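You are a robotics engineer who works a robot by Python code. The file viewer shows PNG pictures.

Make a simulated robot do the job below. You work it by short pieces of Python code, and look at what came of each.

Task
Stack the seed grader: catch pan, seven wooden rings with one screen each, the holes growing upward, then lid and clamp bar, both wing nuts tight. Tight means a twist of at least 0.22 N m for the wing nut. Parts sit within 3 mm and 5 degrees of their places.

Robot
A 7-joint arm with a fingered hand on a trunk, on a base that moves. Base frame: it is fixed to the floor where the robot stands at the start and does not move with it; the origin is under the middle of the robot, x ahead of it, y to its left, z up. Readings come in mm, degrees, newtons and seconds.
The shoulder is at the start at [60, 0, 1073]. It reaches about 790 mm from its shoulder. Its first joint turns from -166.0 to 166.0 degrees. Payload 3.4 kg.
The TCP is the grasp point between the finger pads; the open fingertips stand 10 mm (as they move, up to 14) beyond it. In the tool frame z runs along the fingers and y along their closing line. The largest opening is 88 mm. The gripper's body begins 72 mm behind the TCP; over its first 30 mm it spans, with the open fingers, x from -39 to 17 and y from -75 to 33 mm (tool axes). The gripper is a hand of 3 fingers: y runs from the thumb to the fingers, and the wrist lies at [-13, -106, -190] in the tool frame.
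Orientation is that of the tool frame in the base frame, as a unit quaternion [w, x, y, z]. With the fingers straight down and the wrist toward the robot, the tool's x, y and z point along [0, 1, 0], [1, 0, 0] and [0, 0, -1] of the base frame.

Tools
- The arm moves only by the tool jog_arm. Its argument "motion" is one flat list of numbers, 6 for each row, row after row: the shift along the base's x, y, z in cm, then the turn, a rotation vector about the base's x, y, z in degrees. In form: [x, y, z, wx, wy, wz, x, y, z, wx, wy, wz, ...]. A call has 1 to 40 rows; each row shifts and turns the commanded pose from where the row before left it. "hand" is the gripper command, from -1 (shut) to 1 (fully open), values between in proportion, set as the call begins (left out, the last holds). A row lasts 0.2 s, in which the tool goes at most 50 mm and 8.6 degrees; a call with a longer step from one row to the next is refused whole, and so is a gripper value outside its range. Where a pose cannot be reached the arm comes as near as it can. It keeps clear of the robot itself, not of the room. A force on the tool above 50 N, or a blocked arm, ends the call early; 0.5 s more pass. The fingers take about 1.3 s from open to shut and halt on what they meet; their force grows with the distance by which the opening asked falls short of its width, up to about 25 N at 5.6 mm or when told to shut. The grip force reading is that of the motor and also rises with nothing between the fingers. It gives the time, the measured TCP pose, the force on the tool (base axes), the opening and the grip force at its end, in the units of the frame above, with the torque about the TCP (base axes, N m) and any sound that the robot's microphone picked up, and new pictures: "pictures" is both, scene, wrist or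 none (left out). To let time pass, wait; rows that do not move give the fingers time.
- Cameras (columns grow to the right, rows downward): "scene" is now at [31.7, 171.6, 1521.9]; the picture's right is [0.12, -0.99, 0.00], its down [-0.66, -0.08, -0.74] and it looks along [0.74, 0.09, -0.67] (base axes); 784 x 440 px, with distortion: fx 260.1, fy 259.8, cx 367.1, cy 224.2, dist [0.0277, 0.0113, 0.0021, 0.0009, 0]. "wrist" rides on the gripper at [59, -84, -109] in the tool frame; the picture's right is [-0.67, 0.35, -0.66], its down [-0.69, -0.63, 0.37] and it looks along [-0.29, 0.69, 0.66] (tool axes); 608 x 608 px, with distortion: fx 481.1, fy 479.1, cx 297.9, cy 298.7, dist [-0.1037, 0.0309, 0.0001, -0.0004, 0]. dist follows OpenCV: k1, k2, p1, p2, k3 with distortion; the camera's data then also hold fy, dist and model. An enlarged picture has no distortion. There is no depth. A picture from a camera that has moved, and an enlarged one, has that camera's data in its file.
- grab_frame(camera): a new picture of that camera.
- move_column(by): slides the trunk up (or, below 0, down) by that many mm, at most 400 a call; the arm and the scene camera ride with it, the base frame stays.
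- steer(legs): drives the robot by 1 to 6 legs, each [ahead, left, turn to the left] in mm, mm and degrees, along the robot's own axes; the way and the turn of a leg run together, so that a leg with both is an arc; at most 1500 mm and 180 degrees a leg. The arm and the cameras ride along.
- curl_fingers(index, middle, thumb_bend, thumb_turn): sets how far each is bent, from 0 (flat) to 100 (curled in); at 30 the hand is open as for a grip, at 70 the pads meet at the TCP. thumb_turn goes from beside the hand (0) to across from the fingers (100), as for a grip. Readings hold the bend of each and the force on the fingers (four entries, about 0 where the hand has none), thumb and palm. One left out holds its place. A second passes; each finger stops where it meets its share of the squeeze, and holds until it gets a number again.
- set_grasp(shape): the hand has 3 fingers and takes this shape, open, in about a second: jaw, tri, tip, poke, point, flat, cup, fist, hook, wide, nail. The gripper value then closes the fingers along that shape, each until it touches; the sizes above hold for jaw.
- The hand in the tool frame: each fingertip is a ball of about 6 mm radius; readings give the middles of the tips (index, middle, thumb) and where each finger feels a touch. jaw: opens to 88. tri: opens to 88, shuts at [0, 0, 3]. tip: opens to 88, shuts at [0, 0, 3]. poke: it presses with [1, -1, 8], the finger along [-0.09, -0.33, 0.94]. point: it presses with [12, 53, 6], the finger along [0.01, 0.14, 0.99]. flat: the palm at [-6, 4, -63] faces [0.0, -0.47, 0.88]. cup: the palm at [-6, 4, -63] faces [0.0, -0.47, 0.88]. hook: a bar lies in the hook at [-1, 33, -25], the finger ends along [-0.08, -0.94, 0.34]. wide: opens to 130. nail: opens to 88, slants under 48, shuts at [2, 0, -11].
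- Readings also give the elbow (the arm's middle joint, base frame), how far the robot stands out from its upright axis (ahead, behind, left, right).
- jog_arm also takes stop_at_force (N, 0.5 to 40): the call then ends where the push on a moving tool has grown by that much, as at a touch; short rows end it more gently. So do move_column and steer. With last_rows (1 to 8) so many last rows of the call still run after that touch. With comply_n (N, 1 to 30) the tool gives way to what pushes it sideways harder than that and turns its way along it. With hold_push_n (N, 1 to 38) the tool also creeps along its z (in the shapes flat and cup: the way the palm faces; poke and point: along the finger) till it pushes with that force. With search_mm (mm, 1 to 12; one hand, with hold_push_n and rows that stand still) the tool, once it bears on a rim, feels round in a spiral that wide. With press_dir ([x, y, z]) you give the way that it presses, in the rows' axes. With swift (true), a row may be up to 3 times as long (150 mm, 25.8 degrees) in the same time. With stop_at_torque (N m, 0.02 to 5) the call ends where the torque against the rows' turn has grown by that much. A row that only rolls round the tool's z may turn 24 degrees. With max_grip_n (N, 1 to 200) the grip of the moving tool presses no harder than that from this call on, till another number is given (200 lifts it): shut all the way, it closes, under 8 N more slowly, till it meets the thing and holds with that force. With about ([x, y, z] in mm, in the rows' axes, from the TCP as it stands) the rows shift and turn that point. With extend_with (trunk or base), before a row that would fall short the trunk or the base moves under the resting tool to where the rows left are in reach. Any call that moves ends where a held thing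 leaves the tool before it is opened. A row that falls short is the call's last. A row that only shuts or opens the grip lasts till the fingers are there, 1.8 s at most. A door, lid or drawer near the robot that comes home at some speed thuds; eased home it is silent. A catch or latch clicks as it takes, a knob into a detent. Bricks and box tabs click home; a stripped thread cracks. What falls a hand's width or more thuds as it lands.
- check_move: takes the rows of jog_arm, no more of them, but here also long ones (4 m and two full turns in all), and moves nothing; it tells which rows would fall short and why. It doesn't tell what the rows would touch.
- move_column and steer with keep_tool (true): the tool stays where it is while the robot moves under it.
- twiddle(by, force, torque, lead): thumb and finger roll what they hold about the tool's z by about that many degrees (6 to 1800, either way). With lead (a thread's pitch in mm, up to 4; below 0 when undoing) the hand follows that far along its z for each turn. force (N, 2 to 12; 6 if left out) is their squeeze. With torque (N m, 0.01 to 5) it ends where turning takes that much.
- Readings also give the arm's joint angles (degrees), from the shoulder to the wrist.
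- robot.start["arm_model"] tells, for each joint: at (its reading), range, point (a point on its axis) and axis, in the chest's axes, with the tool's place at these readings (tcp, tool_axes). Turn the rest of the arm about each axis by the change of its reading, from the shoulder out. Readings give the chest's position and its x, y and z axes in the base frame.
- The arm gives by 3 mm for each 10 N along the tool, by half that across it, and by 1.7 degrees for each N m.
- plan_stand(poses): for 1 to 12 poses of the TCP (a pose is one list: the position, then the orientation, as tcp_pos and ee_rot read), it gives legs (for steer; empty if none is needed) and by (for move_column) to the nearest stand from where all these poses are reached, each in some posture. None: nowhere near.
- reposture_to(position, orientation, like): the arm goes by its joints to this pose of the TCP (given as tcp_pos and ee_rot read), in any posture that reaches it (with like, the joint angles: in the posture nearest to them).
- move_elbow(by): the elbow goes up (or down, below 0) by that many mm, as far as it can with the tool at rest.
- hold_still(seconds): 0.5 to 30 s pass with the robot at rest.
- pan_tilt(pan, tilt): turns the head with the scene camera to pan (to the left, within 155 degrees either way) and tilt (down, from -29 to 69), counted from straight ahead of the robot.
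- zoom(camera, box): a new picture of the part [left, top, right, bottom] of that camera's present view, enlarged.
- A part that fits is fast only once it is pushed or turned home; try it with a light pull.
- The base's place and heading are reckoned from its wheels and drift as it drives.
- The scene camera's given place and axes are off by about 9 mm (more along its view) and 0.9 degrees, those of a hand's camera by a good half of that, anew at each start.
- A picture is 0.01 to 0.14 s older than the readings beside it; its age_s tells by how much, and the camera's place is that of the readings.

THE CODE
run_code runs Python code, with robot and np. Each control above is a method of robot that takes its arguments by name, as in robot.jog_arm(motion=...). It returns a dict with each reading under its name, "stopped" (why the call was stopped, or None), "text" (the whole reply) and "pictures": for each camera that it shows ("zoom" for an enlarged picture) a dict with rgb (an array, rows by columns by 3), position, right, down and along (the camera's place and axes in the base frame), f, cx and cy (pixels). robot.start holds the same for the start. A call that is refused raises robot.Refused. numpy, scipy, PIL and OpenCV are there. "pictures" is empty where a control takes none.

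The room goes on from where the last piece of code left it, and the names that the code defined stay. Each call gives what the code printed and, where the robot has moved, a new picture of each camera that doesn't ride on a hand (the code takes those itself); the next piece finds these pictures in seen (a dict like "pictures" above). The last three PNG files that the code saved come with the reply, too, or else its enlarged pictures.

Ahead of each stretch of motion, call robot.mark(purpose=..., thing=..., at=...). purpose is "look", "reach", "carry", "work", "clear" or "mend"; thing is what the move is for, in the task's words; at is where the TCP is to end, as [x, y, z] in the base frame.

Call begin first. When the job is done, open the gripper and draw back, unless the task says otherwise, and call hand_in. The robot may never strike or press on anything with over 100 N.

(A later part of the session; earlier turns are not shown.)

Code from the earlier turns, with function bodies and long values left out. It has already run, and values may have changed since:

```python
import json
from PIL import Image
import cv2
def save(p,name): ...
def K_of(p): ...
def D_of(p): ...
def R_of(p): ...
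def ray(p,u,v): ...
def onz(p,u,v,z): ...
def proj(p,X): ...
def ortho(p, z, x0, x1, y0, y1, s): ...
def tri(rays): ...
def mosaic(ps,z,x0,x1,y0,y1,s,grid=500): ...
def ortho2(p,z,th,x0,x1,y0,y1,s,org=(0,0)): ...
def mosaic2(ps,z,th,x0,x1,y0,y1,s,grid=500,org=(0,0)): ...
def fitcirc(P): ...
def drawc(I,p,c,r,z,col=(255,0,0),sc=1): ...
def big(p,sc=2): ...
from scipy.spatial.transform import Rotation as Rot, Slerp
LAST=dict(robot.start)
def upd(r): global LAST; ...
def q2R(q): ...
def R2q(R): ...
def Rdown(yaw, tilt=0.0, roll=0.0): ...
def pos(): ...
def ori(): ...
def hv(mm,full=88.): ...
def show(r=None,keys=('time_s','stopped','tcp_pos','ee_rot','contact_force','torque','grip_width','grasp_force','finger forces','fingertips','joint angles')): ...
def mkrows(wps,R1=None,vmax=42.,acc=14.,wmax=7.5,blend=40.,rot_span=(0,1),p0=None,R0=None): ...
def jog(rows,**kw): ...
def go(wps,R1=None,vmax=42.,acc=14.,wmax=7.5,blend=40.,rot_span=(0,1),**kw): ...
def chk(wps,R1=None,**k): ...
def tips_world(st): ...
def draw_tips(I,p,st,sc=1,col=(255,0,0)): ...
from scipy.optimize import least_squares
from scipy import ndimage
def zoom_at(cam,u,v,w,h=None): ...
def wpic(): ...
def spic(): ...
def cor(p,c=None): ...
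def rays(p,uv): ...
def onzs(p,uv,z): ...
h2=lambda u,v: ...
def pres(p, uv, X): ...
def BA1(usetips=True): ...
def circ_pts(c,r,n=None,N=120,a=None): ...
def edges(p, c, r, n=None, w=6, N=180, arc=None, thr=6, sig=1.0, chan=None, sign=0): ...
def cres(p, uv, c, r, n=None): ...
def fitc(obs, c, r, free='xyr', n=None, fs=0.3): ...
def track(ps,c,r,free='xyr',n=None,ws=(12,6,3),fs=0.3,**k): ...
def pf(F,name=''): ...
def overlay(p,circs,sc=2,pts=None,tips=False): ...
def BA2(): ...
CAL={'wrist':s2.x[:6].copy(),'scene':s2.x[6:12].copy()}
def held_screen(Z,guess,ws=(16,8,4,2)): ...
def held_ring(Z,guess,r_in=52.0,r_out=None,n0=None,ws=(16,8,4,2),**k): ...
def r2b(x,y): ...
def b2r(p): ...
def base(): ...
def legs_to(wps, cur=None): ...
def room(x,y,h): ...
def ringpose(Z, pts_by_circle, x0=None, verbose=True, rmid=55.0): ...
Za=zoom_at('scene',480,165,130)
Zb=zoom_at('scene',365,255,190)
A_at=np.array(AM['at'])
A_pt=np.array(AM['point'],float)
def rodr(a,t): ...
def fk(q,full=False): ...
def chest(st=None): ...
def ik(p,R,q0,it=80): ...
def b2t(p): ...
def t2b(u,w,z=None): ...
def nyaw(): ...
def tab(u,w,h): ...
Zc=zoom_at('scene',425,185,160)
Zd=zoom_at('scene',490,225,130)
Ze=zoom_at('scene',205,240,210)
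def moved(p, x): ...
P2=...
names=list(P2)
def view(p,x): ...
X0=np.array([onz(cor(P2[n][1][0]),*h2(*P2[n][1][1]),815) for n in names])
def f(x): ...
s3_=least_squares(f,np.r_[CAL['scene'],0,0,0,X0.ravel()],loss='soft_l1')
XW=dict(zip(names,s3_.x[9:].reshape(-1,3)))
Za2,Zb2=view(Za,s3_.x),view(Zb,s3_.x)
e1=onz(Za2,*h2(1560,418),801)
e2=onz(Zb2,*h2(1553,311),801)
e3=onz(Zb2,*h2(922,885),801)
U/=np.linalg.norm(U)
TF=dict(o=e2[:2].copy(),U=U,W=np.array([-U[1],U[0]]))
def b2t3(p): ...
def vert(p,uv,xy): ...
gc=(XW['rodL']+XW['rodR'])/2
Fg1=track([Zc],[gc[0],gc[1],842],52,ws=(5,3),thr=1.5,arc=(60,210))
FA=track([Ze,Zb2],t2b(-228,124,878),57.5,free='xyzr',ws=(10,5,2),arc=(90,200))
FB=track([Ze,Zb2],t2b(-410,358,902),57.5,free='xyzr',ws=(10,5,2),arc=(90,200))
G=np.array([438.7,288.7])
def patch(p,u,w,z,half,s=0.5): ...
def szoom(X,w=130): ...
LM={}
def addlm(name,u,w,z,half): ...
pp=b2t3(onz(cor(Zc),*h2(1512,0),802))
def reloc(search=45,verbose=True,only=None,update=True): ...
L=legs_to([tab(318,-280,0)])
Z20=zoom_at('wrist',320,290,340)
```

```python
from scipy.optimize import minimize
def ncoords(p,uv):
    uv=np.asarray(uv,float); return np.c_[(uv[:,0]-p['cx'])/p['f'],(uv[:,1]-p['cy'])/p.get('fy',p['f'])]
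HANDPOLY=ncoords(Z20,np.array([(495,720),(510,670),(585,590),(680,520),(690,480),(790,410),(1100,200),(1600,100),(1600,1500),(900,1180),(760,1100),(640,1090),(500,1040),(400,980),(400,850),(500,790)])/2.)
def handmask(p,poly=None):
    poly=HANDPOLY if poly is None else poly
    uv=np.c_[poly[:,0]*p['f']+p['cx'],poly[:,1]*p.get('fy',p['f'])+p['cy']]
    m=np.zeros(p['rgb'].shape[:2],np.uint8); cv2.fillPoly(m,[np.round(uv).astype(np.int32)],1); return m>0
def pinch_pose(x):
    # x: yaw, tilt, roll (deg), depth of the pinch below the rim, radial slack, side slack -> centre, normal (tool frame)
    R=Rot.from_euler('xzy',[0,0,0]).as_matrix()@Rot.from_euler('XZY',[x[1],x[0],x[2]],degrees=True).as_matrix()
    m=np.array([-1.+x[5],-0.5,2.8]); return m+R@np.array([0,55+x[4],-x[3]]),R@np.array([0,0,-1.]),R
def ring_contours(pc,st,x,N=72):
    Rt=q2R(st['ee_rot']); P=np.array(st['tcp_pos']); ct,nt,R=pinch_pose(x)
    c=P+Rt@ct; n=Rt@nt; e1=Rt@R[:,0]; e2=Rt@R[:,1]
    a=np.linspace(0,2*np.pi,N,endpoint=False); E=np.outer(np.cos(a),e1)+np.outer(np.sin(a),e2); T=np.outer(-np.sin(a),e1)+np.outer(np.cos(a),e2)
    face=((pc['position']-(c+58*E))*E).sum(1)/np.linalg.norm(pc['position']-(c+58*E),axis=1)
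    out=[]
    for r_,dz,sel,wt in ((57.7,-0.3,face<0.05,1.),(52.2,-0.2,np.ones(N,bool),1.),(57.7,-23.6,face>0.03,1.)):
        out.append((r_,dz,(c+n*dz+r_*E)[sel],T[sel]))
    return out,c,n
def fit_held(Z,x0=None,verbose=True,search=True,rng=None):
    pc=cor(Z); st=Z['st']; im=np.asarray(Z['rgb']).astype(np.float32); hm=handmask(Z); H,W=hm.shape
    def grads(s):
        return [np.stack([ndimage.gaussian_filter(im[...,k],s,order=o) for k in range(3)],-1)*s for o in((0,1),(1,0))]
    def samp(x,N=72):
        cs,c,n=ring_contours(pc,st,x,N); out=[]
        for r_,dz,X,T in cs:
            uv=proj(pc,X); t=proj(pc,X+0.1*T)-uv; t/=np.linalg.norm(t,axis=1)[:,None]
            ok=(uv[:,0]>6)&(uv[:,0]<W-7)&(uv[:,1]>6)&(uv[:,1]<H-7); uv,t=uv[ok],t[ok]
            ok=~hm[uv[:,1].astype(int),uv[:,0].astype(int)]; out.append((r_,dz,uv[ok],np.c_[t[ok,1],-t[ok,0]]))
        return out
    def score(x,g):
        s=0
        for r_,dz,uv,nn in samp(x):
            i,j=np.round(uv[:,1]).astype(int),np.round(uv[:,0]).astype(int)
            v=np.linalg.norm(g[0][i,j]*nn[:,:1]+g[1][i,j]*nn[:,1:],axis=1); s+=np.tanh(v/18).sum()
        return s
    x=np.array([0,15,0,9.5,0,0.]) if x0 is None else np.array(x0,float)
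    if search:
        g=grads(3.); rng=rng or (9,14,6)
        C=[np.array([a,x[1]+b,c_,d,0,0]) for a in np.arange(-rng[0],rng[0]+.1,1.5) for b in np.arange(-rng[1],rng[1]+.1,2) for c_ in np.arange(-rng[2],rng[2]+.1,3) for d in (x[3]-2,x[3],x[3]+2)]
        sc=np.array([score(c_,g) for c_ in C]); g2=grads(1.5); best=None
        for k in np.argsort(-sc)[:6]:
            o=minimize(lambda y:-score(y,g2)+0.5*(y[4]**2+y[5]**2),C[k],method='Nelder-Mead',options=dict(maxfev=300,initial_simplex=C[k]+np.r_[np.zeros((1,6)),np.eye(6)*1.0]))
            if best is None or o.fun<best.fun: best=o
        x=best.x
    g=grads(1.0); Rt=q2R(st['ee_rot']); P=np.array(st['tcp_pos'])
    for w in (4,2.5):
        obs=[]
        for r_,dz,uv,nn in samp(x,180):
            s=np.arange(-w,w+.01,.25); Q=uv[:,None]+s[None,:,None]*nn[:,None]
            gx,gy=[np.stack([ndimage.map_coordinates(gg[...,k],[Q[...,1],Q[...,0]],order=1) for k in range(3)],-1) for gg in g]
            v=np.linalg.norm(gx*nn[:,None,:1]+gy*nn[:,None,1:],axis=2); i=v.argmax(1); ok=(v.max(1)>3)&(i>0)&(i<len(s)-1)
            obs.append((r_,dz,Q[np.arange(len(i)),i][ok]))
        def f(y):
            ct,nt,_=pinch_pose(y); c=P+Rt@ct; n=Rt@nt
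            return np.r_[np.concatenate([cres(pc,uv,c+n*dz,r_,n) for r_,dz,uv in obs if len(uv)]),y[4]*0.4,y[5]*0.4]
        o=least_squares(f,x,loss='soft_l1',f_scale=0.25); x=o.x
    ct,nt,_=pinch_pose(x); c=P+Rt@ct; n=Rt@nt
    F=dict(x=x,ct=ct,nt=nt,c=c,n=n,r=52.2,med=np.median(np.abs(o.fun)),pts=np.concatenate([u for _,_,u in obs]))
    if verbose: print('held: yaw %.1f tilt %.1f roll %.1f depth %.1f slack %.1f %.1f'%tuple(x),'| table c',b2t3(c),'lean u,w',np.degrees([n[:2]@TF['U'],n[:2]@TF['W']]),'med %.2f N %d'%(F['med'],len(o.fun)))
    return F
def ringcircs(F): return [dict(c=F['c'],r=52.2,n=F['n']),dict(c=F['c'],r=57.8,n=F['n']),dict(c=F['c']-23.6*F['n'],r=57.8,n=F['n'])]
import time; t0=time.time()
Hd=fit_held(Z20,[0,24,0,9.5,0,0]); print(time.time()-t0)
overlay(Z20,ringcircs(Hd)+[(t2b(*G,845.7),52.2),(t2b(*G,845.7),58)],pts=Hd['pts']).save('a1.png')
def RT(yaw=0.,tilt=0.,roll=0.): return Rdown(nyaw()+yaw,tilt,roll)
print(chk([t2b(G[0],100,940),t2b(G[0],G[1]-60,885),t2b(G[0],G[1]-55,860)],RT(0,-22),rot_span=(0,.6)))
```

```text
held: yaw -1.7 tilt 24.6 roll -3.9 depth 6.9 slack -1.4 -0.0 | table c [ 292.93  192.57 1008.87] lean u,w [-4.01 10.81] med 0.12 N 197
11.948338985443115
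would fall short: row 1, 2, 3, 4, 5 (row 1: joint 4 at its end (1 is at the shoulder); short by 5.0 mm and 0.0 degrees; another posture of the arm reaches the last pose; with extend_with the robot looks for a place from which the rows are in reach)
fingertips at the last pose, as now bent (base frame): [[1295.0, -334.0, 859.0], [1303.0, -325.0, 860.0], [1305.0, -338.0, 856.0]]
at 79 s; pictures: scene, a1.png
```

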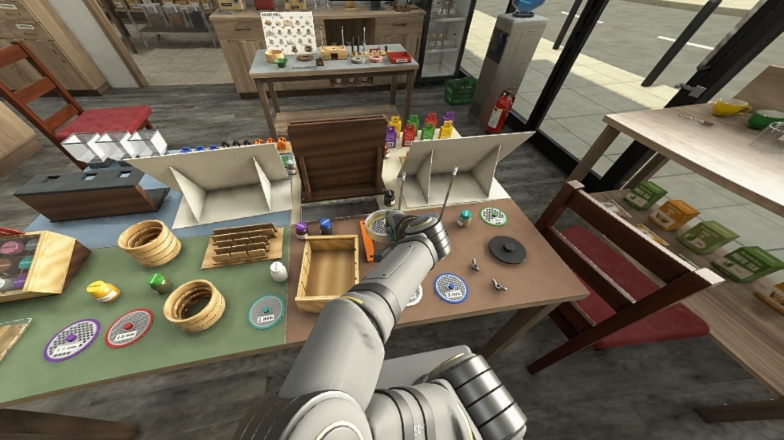

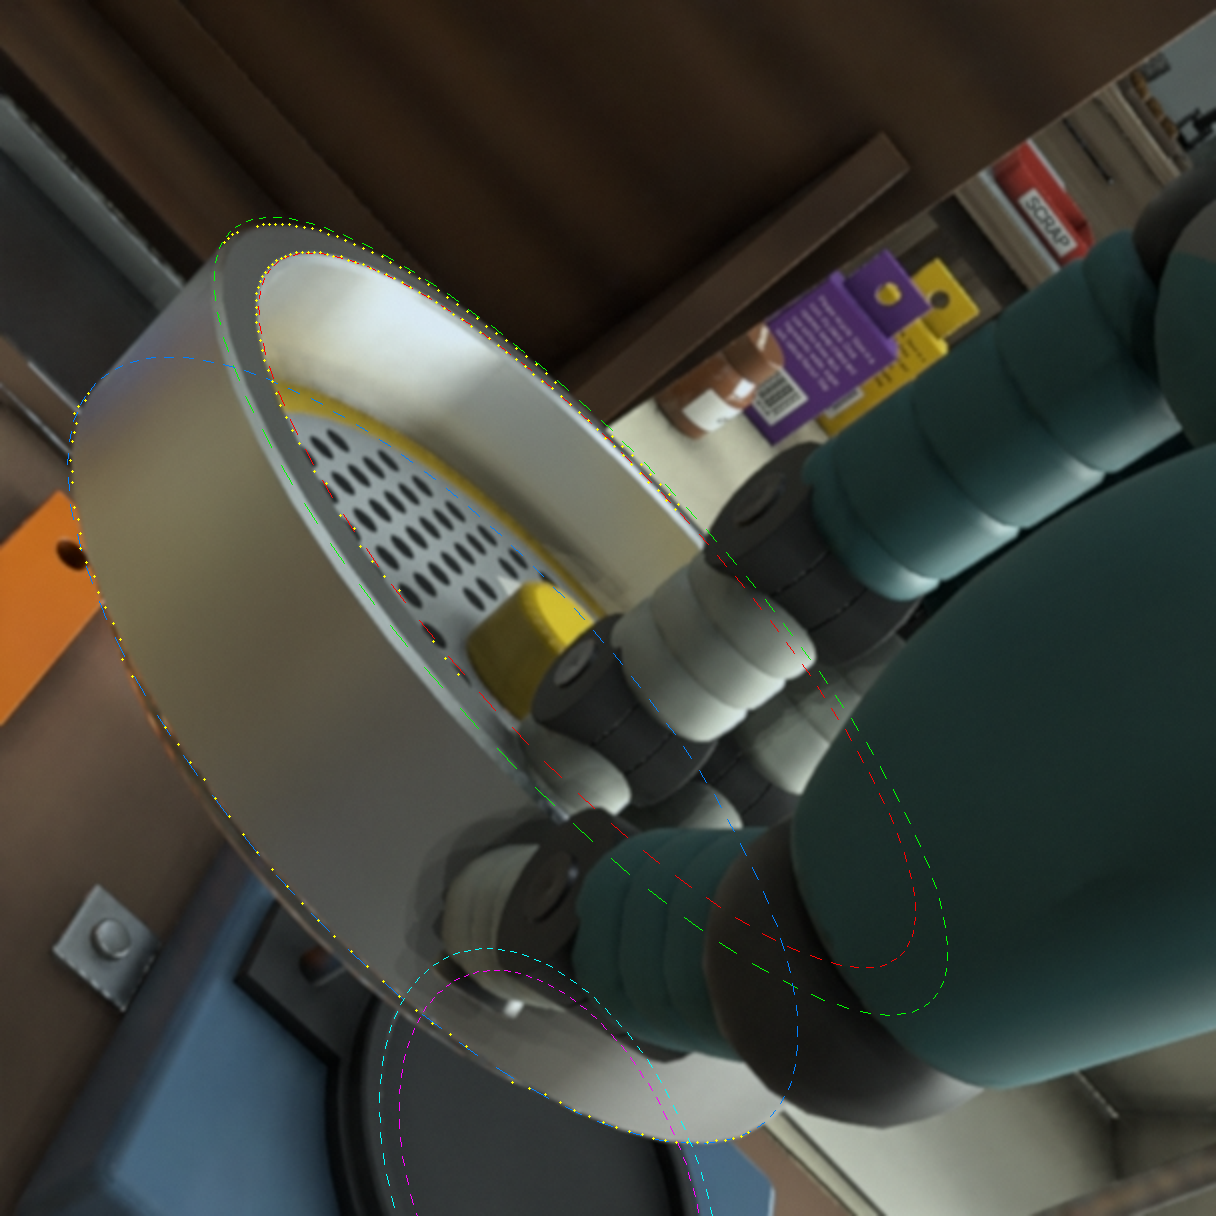

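```python
Z21=zoom_at('wrist',300,500,216); big(Z21).save('a1.png')
W21=wpic(); overlay(W21,[(t2b(*G,845.7),52.2),(t2b(*G,845.7),58),(t2b(347,95,802.7),50.3),(t2b(267.1,373.1,810.4),4.5),(t2b(624.1,319.2,858.3),17)]).save('a2.png')
```

```text
at 79 s; pictures: a1.png, a2.png
```

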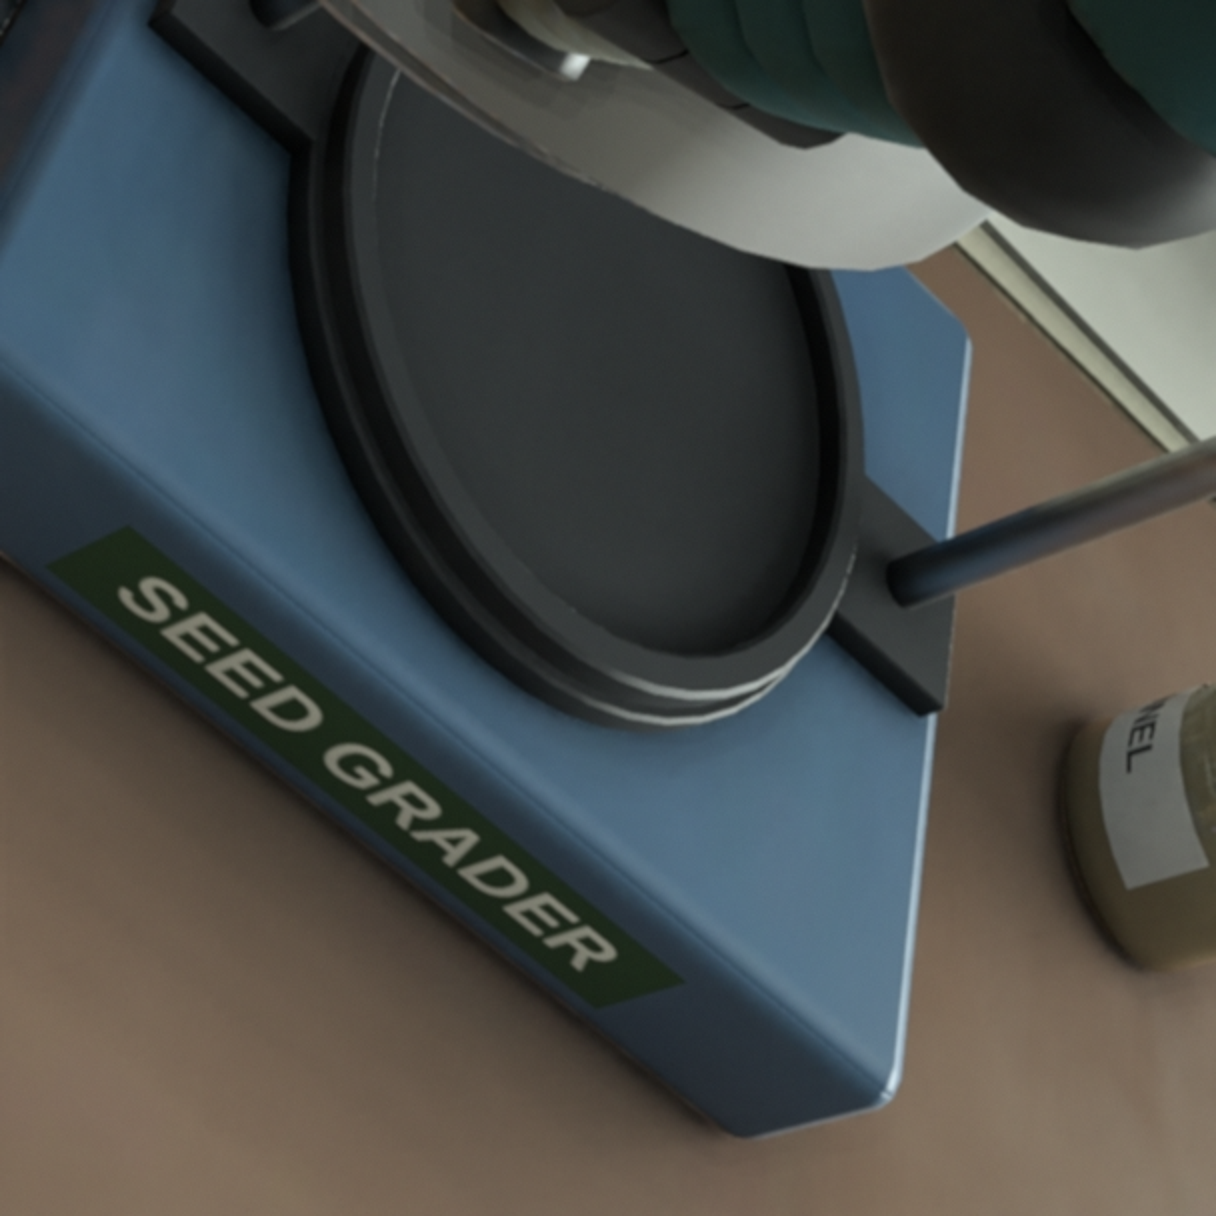

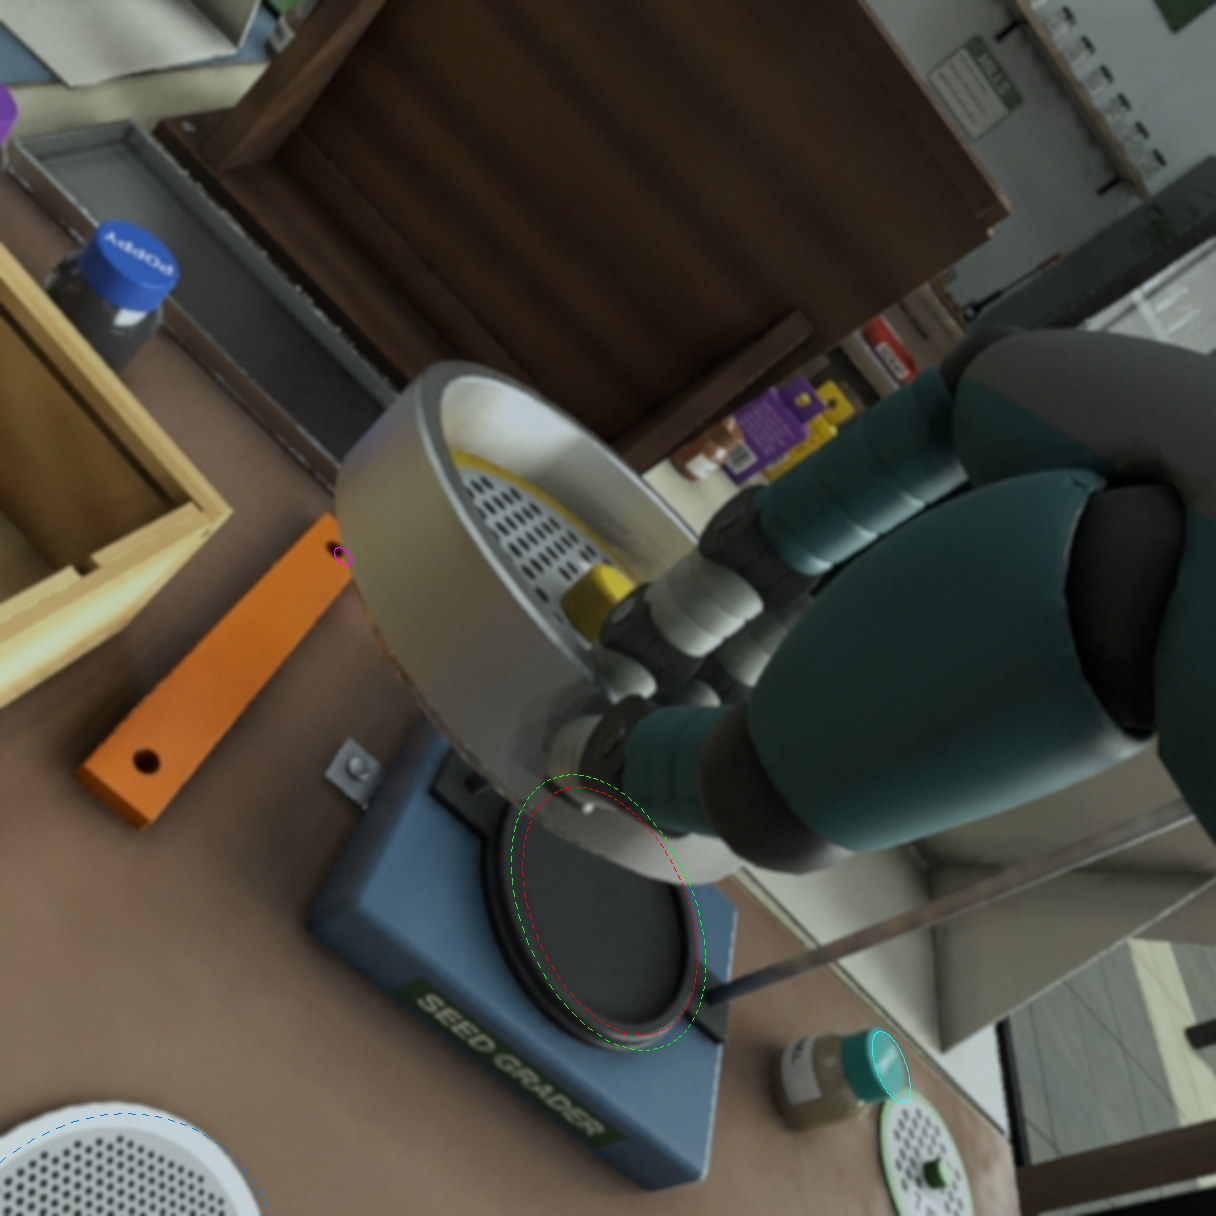

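```python
def wzoom(X,w=130):
    Wp=wpic(); uv=proj(cor(Wp),X)[0]
    if not(5<uv[0]<603 and 5<uv[1]<603): return None
    return zoom_at('wrist',uv[0],uv[1],w)
def match(Za_,Zb_,u,w,z,half,search=12):
    a=patch(Za_,u,w,z,half).astype(np.float32); b=patch(Zb_,u,w,z,half+search).astype(np.float32)
    m=cv2.matchTemplate(b,a,cv2.TM_CCOEFF_NORMED); _,mx,_,(i,j)=cv2.minMaxLoc(m)
    if not(0<i<m.shape[1]-1 and 0<j<m.shape[0]-1): return None
    di=0.5*(m[j,i-1]-m[j,i+1])/(m[j,i-1]-2*m[j,i]+m[j,i+1]); dj=0.5*(m[j-1,i]-m[j+1,i])/(m[j-1,i]-2*m[j,i]+m[j+1,i])
    d=np.array([(i+di)*0.5-search,-(j+dj)*0.5+search])
    return d,mx,proj(cor(Za_),t2b(u,w,z))[0],proj(cor(Zb_),t2b(u+d[0],w+d[1],z))[0],a,b
cw=cor(W21)
cand={'hole1':(267.1,373.1,810.4,8),'hole2':(*b2t(onz(cw,*h2(146,761),810.4))+[5,0],810.4,9),'poppy':(*b2t(onz(cw,*h2(136,252),857.5))+[5,0],857.5,13),'boxc':(224,260,877.7,12),
'fennel':(624.1,319.2,858.3,13),'s7':(756,314,802.7,20),'basec':(522,228,834,12),'sheetc':(LM['sheetc']['u'],LM['sheetc']['w'],802,14),'s2':(360,133,802.7,14)}
NEW={}; ims=[]
for n,(u,w,z,h) in cand.items():
    Zs,Zw=szoom(t2b(u,w,z)),wzoom(t2b(u,w,z))
    if Zs is None or Zw is None: print(n,'not seen'); continue
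    m=match(Zs,Zw,u,w,z,h)
    if m is None: print(n,'no match'); continue
    print(n,m[0],round(m[1],2)); NEW[n]=([(Zs,m[2]),(Zw,m[3])],m[1],z)
    ims.append(np.r_[cv2.resize(m[4],(130,130)),cv2.resize(m[5],(130,130))])
Image.fromarray(np.concatenate(ims,1).astype(np.uint8)).save('a1.png')
```

```text
hole1 [-4.13 -0.57] 0.75
hole2 [-5.16  0.4 ] 0.76
poppy [-4.3  -0.09] 0.93
boxc [-4.55 -0.01] 0.88
fennel [-5.23 -0.01] 0.92
s7 not seen
basec no match
sheetc no match
s2 no match
at 79 s; pictures: a1.png
```

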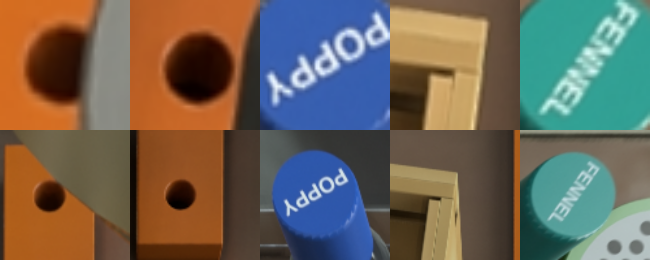

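```python
def align_n(nt,lean_u,lean_w,Rg):
    # orientation nearest Rg that gives the held part (normal nt, tool frame) this lean
    want=np.r_[np.tan(np.radians(lean_u))*TF['U']+np.tan(np.radians(lean_w))*TF['W'],1.]; want/=np.linalg.norm(want)
    n=Rg@nt; ax=np.cross(n,want); s=np.linalg.norm(ax)
    return (Rot.from_rotvec(ax/s*np.arctan2(s,n@want)).as_matrix() if s>1e-9 else np.eye(3))@Rg
ZS=845.7
R1=align_n(Hd['nt'],0,5,RT(0,-20))
pre=t2b(G[0]-2.5,G[1]-6,ZS+29+15)-R1@Hd['ct']; print(b2t3(pre),Rot.from_matrix(RT().T@R1).as_rotvec(degrees=True))
tp=b2t3(pre)
wps=[t2b(tp[0],152,tp[2]+35),t2b(tp[0],tp[1]-8,tp[2]+6),pre]
t=chk(wps,R1,blend=[30,15],rot_span=(0.25,.9)); print(t)
```

```text
[436.97 228.27 890.33] [-19.49   3.79   1.01]
every row is in reach
fingertips at the last pose, as now bent (base frame): [[1298.0, -339.0, 889.0], [1306.0, -330.0, 890.0], [1308.0, -344.0, 886.0]]
at 79 s; pictures: scene
```

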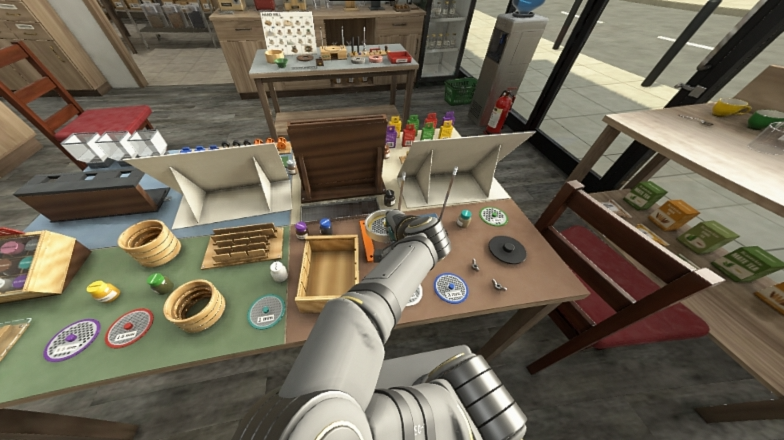

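```python
import re
def cmd_offset():
    out=[]
    for k in np.arange(5)*0.2:
        t=robot.check_move(motion=[k/10,k/10,k/10,0,0,0])['text']
        T=np.array(json.loads(re.search(r'base frame\): (\[\[.*\]\])',t).group(1)))
        out.append((T-k-tips_world(LAST)).mean(0))
    return np.mean(out,0)
off=cmd_offset(); print('cmd - measured',off)
robot.mark(purpose='carry',thing='catch pan',at=[float(x) for x in t2b(G[0],G[1]-55,862)])
r=jog(mkrows(wps,R1,vmax=26,acc=6,blend=[30,15],rot_span=(0.25,.9),p0=pos()+off)); show(); print(b2t3(pos()),'cmd - measured',cmd_offset())
Z22=zoom_at('wrist',290,340,440)
Hd=fit_held(Z22,Hd['x'],rng=(7.5,4,3))
overlay(Z22,ringcircs(Hd)+[(t2b(*G,ZS),52.2),(t2b(*G,ZS),58)]).save('a1.png')
```

```text
cmd - measured [ 0.62  0.63 -0.36]
time_s 80.7 | stopped None | tcp_pos [1290.8, -471.3, 989.9] | ee_rot [-0.043, -0.377, 0.919, 0.107] | contact_force [-0.3, 0.3, -1.5] | torque [-0.1, -0.03, 0.01] | grip_width 0.6 | grasp_force 25.5 | finger forces [14.5, 10.4, 0.1, 0.0, 24.5, 0.0] | fingertips [[3.9, 4.2, 3.7], [-8.1, 5.8, 1.4], [0.5, -5.8, 1.6]] | joint angles [86.4, -44.6, 67.7, 146.9, 106.2, 44.7, -89.7]
   >> touch: [[5.8, 4.0, 1.7], [-8.1, 3.8, 1.5], [0.0, -3.6, 2.7]] / out of reach, approached as far as the arm can: row 5 (row 5: joint 4 at its end (1 is at the shoulder); short by 24.0 mm and 1.0 degrees) / joints allow a turn about the tool's z of: [0.0, -140.0]
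[336.77 143.36 989.9 ] cmd - measured [-0.36  1.7  -0.32]
held: yaw -1.0 tilt 24.6 roll -3.7 depth 7.3 slack 0.4 0.0 | table c [335.84 199.26 983.28] lean u,w [-3.9 11.2] med 0.25 N 189
at 81 s; pictures: scene, a1.png
```

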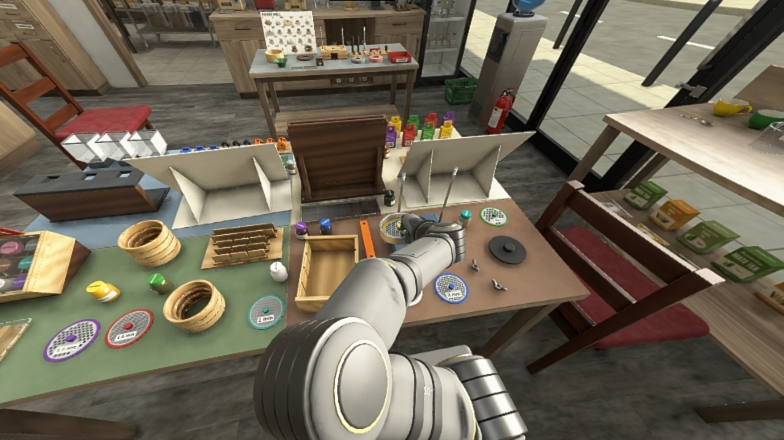

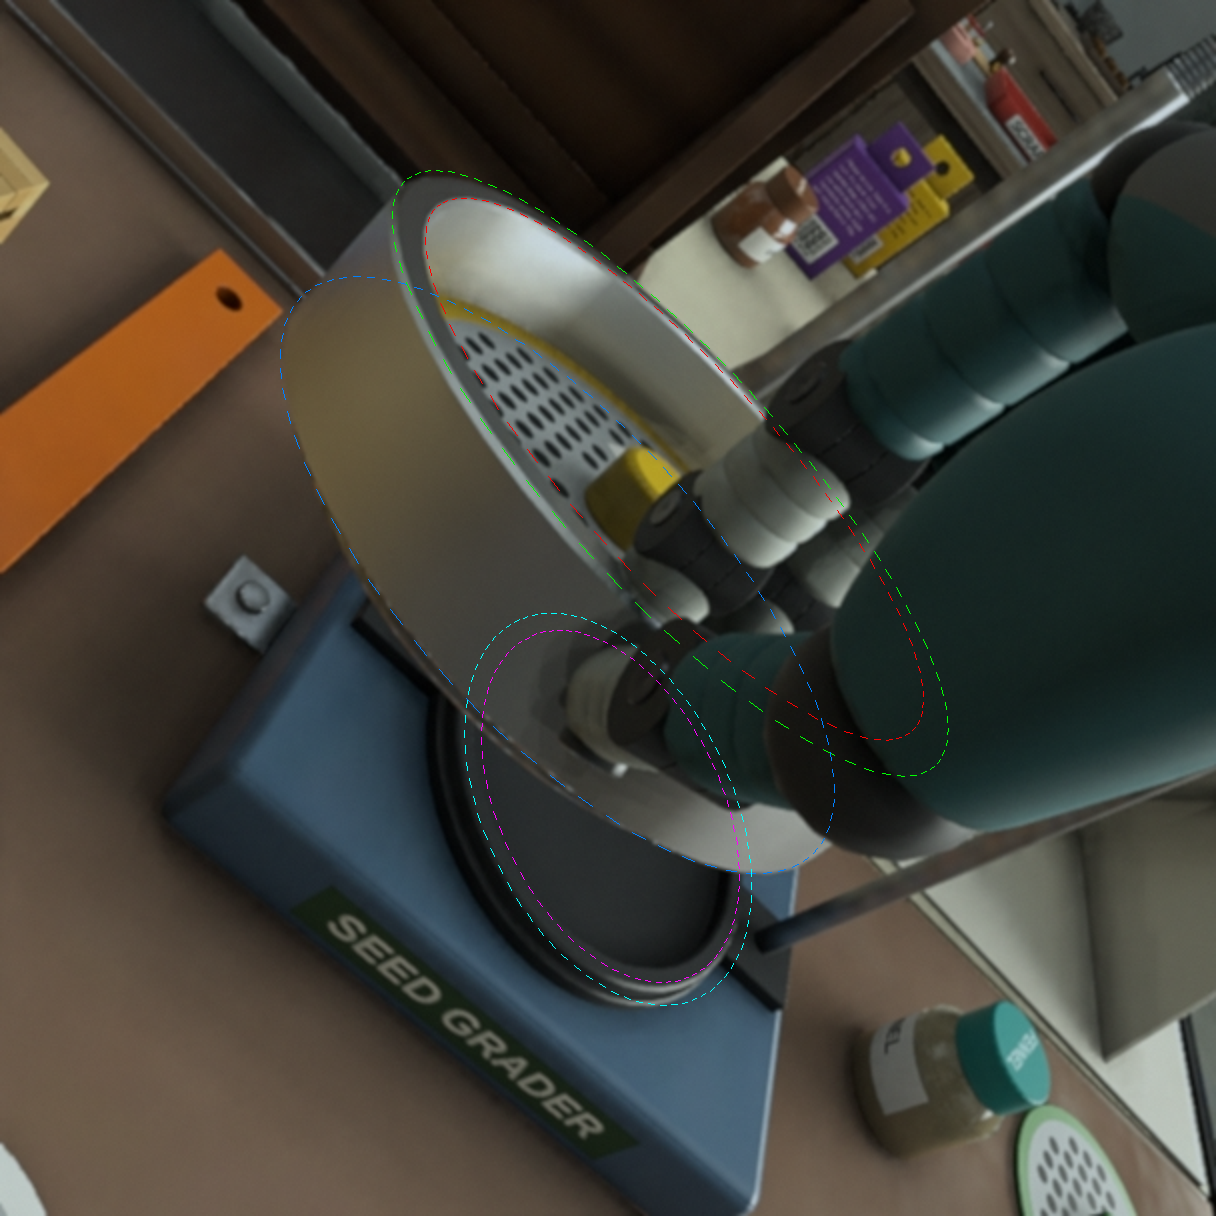

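```python
for q4 in (147,140,130,100,60,40,20,2):
    q=A_at.copy(); q[3]=q4; p,R,pts,axs=fk(q,True); print(q4,round(np.linalg.norm(pts[5]-pts[1]),1),end='; ')
def rows_poses(rows,p0=None,R0=None):
    p=pos() if p0 is None else np.array(p0,float); R=ori() if R0 is None else R0; out=[]
    for r_ in np.asarray(rows).reshape(-1,6):
        p=p+r_[:3]*10; R=Rot.from_rotvec(r_[3:],degrees=True).as_matrix()@R; out.append((p,R))
    return out
def wristd(rows):
    c,Rc=chest(); sh=c+Rc@A_pt[1]
    return np.array([np.linalg.norm(p+R@np.array([-13,-106,-190.])-sh) for p,R in rows_poses(rows)]).round(0)
R1=align_n(Hd['nt'],0,5,RT(0,-20))
pre=t2b(G[0]-3,G[1]-6,ZS+29+15)-R1@Hd['ct']; tp=b2t3(pre)
wps=[t2b(tp[0],160,995),t2b(tp[0],tp[1]-4,tp[2]+25),pre]
rows=mkrows(wps,R1,vmax=26,acc=6,blend=[30,15],rot_span=(0.3,.9),p0=pos()+cmd_offset())
print(wristd(rows)); t=robot.check_move(motion=[float(x) for x in rows.ravel()])['text']; print(t)
if 'every row' in t and wristd(rows)[2:].min()>236:
    r=jog(rows); show(); print(b2t3(pos()),'cmd - measured',cmd_offset())
    Z22=zoom_at('wrist',290,340,440)
    Hd=fit_held(Z22,Hd['x'],rng=(7.5,4,3))
    overlay(Z22,ringcircs(Hd)+[(t2b(*G,ZS),52.2),(t2b(*G,ZS),58)]).save('a1.png')
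```

```text
147 232.9; 140 263.9; 130 306.8; 100 421.3; 60 529.3; 40 560.3; 20 574.3; 2 572.1; [235. 238. 243. 252. 263. 275. 284. 291. 301. 310. 315. 317. 318.]
every row is in reach
fingertips at the last pose, as now bent (base frame): [[1298.0, -342.0, 889.0], [1305.0, -333.0, 890.0], [1307.0, -347.0, 886.0]]
time_s 83.8 | stopped None | tcp_pos [1304.4, -342.2, 892.6] | ee_rot [-0.091, -0.362, 0.916, 0.145] | contact_force [-0.3, 0.5, -2.2] | torque [-0.06, -0.1, 0.02] | grip_width 0.6 | grasp_force 25.2 | finger forces [14.3, 10.1, 0.0, 0.0, 24.4, 0.0] | fingertips [[3.9, 4.2, 3.7], [-8.1, 5.8, 1.4], [0.5, -5.8, 1.6]] | joint angles [149.9, -48.1, 118.8, 126.8, 135.6, 58.6, -119.9]
   >> touch: [[3.5, 3.9, 1.8], [-8.0, 3.4, 0.7], [0.2, -3.0, 3.1]] / joints allow a turn about the tool's z of: [110.0, -90.0]
[436.37 226.63 892.6 ] cmd - measured [-0.39 -0.6  -2.49]
held: yaw -1.2 tilt 25.3 roll -4.8 depth 7.4 slack -0.8 -0.0 | table c [435.87 281.69 891.62] lean u,w [-1.28  5.76] med 0.21 N 193
at 84 s; pictures: scene, a1.png
```

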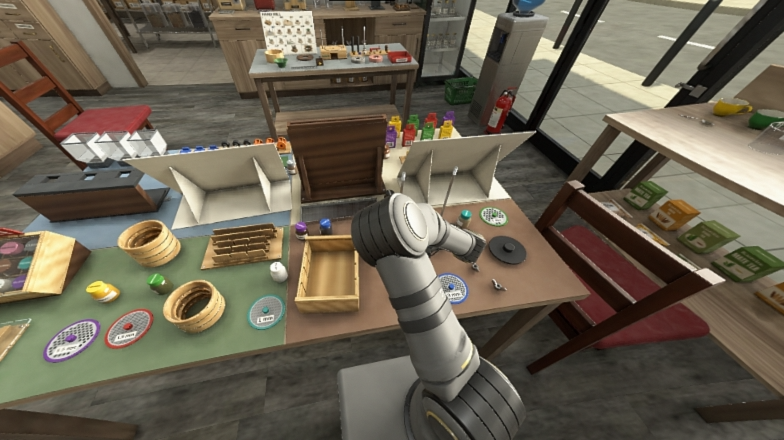

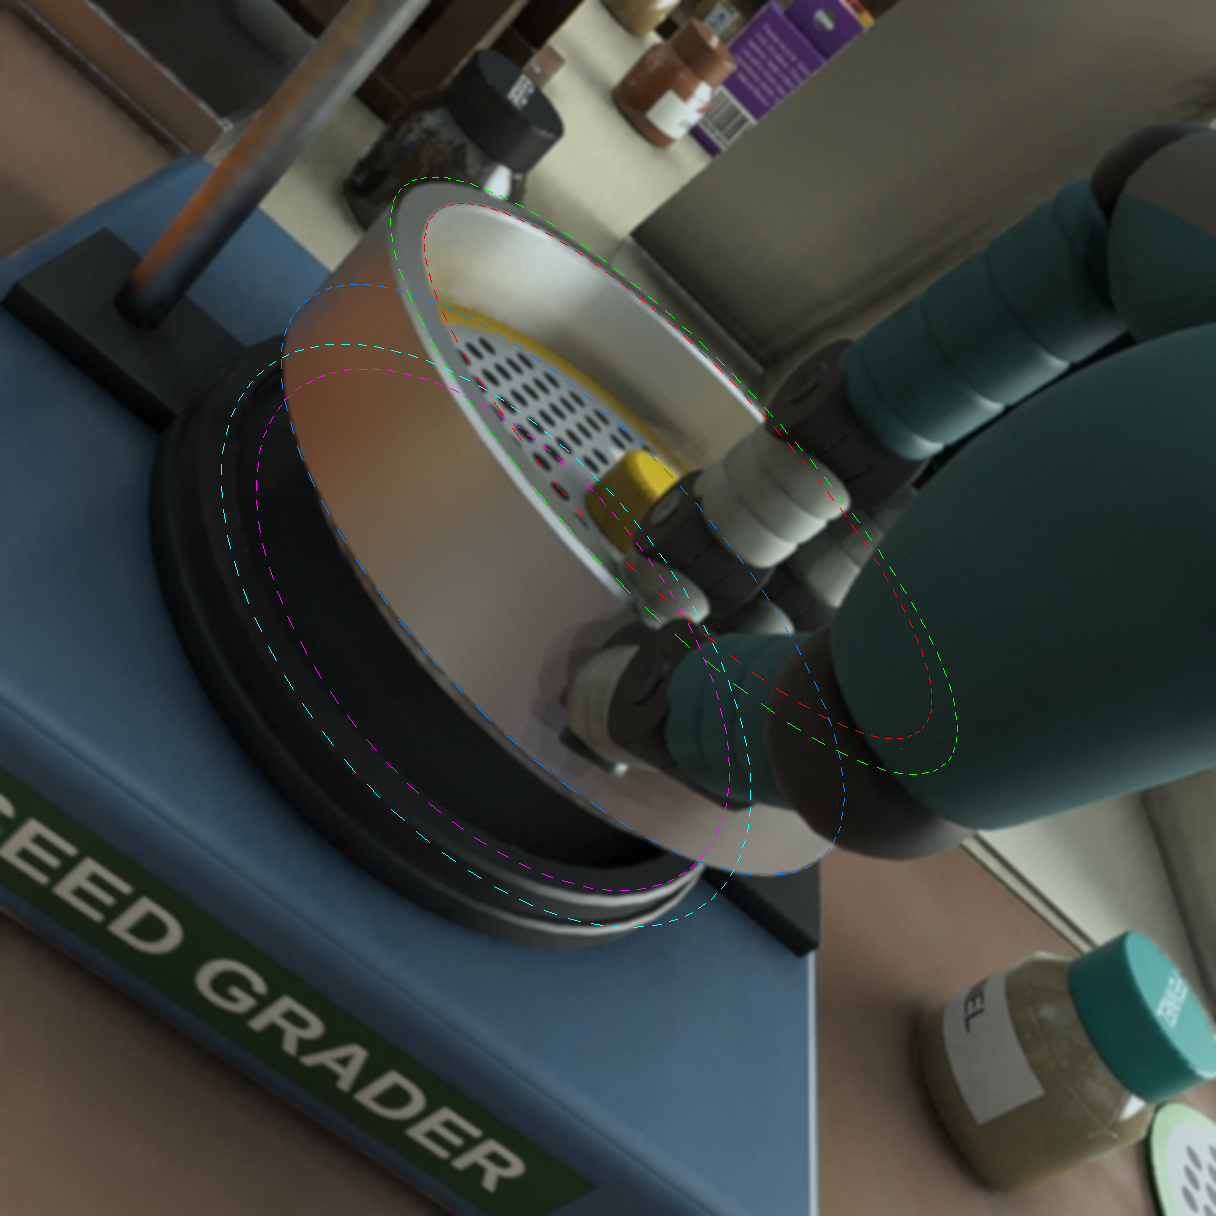

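```python
def bright(p,g=0.5):
    q=dict(p); q['rgb']=(255*(np.asarray(p['rgb'])/255.)**g).astype(np.uint8); return q
def arcT(a0,a1): 
    # arc in table terms: 0 = +u (right), 90 = far side, 180 = left, 270 = near side
    b=np.degrees(np.arctan2(TF['U'][1],TF['U'][0])); return (b+a0,b+a1)
Fa=track([bright(Z21)],t2b(G[0]-4.7,G[1],ZS),52.2,free='xy',ws=(5,3),thr=1,arc=arcT(200,400)); pf(Fa); print(b2t3(Fa['c']))
Fb=track([bright(Z22)],t2b(G[0]-4.7,G[1],ZS),52.2,free='xy',ws=(5,3),thr=0.7,arc=arcT(190,305)); pf(Fb); print(b2t3(Fb['c']))
Fc=fitc(Fa['obs']+Fb['obs'],Fa['c'],52.2,'xyzr'); pf(Fc); print(b2t3(Fc['c']))
print('rod foot',b2t3(onz(cor(Z22),*h2(139,307),841.3)), b2t3(onz(cor(Z21),*h2(902,581),841.3)))
overlay(bright(Z22),[Fb,(Fb['c'],57.8)],pts=Fb['obs'][0][1]).save('a1.png')
overlay(bright(Z21),[Fa,(Fa['c'],57.8)],pts=Fa['obs'][0][1]).save('a2.png')
```

```text
c [1258.32 -299.41  845.7 ] r 52.20 tilt [0. 0.] med 0.12 inl 0.90 N 79
[433.04 289.42 845.7 ]
 c [1258.74 -298.58  845.7 ] r 52.20 tilt [0. 0.] med 0.06 inl 1.00 N 57
[433.93 289.72 845.7 ]
 c [1258.51 -298.57  845.23] r 52.06 tilt [0. 0.] med 0.14 inl 0.90 N 136
[433.77 289.9  845.23]
rod foot [360.27 289.55 841.3 ] [506.07 289.24 841.3 ]
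at 84 s; pictures: a1.png, a2.png
```

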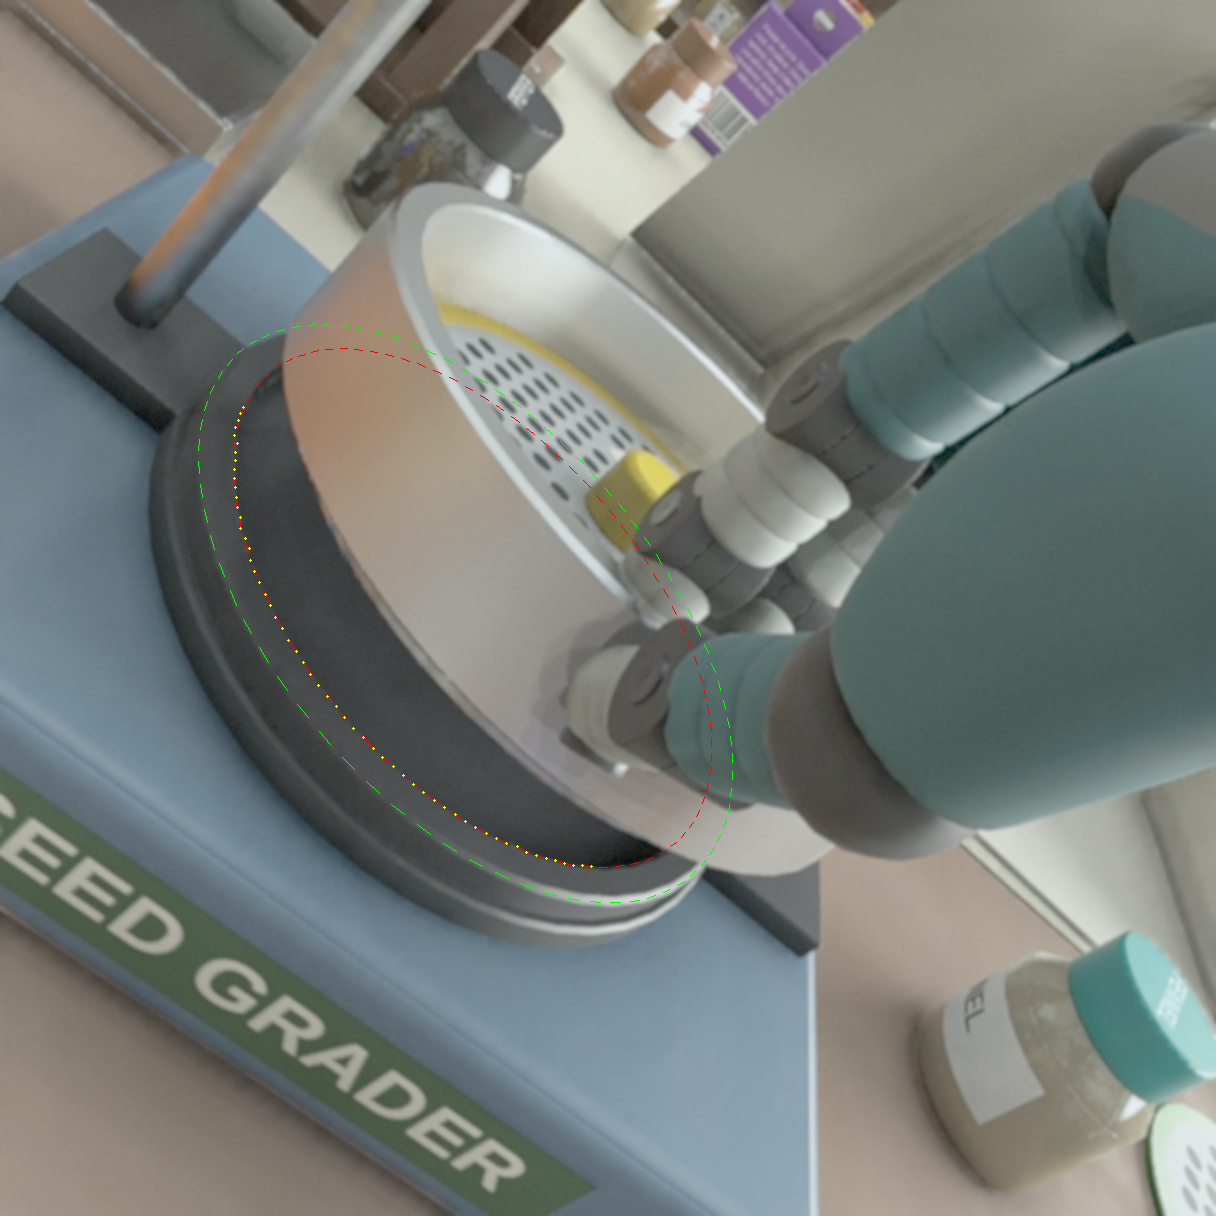

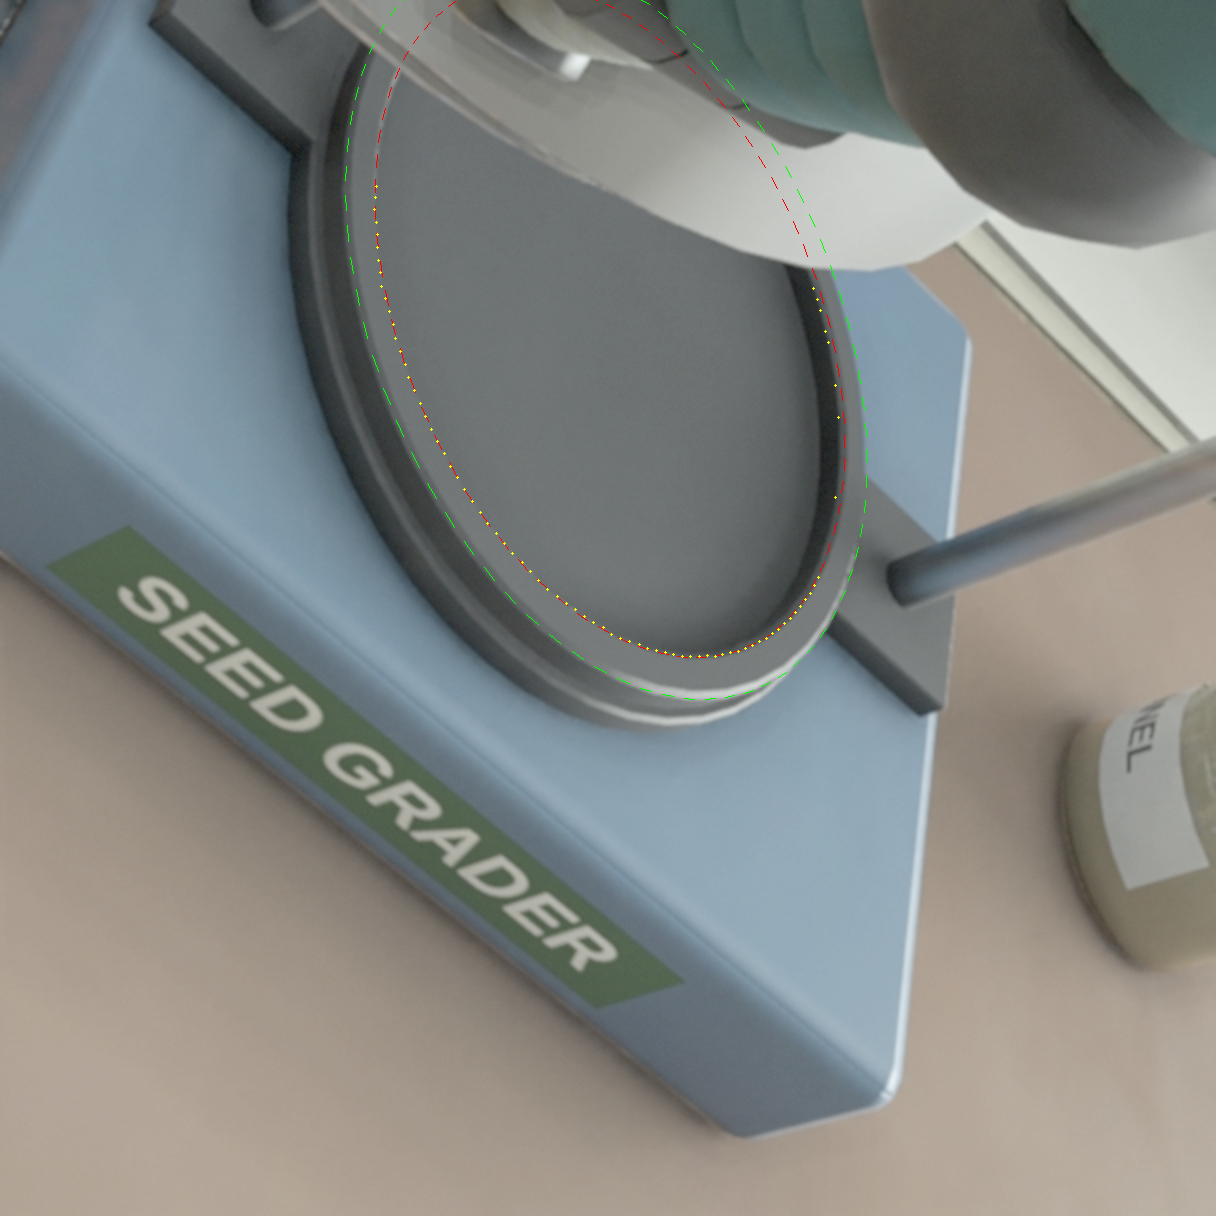

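```python
GW=np.array([433.9,289.8]); DW=np.array([-4.7,0.8])
def trows(steps):
    # steps in table axes, mm
    return [list(np.r_[(s[0]*TF['U']+s[1]*TF['W']),s[2]]/10)+[0,0,0] for s in steps]
r=jog(trows([(-1,3.5,-2.5),(-1,3.5,-3.5),(0,1,-4),(0,0.5,-3),(0,0.5,-2.5),(0,0.6,-2.5)]+[(0,0,-2)]*5),stop_at_force=4); show(); print(b2t3(pos()),'cmd - measured',cmd_offset())
Z23=zoom_at('wrist',300,320,400)
Hd=fit_held(Z23,Hd['x']-[0,5,0,0,0,0],rng=(6,6,6))
overlay(bright(Z23,.7),ringcircs(Hd)+[(t2b(*GW,ZS),57.8)]).save('a1.png')
```

```text
time_s 86.6 | stopped stopped in row 11: the force on the tool changed by as much as was asked; the commanded pose now lies on the row's line, as far along as the tool got | tcp_pos [1296.2, -337.9, 866.3] | ee_rot [-0.092, -0.363, 0.916, 0.146] | contact_force [1.7, -0.5, -1.2] | torque [-0.05, -0.03, 0.01] | grip_width 0.7 | grasp_force 25.1 | finger forces [12.6, 10.1, 0.0, 0.1, 25.2, 0.0] | fingertips [[3.4, 2.9, 3.2], [-7.5, 4.9, 2.0], [0.5, -5.8, 1.6]] | joint angles [149.6, -56.8, 119.9, 124.0, 141.7, 61.9, -117.9]
   >> touch: [[4.0, 3.3, 2.9], [-7.7, 3.2, 1.4], [-0.4, -2.7, 3.2]] / joints allow a turn about the tool's z of: [100.0, -80.0] / stopped in row 11: the force on the tool changed by as much as was asked; the commanded pose now lies on the row's line, as far along as the tool got
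[433.47 235.42 866.3 ] cmd - measured [-0.28  0.69 -1.05]
held: yaw -0.4 tilt 20.0 roll -4.1 depth 7.3 slack -1.4 -0.0 | table c [434.02 289.57 870.35] lean u,w [-0.48  0.45] med 0.19 N 155
at 87 s; pictures: scene, a1.png
```

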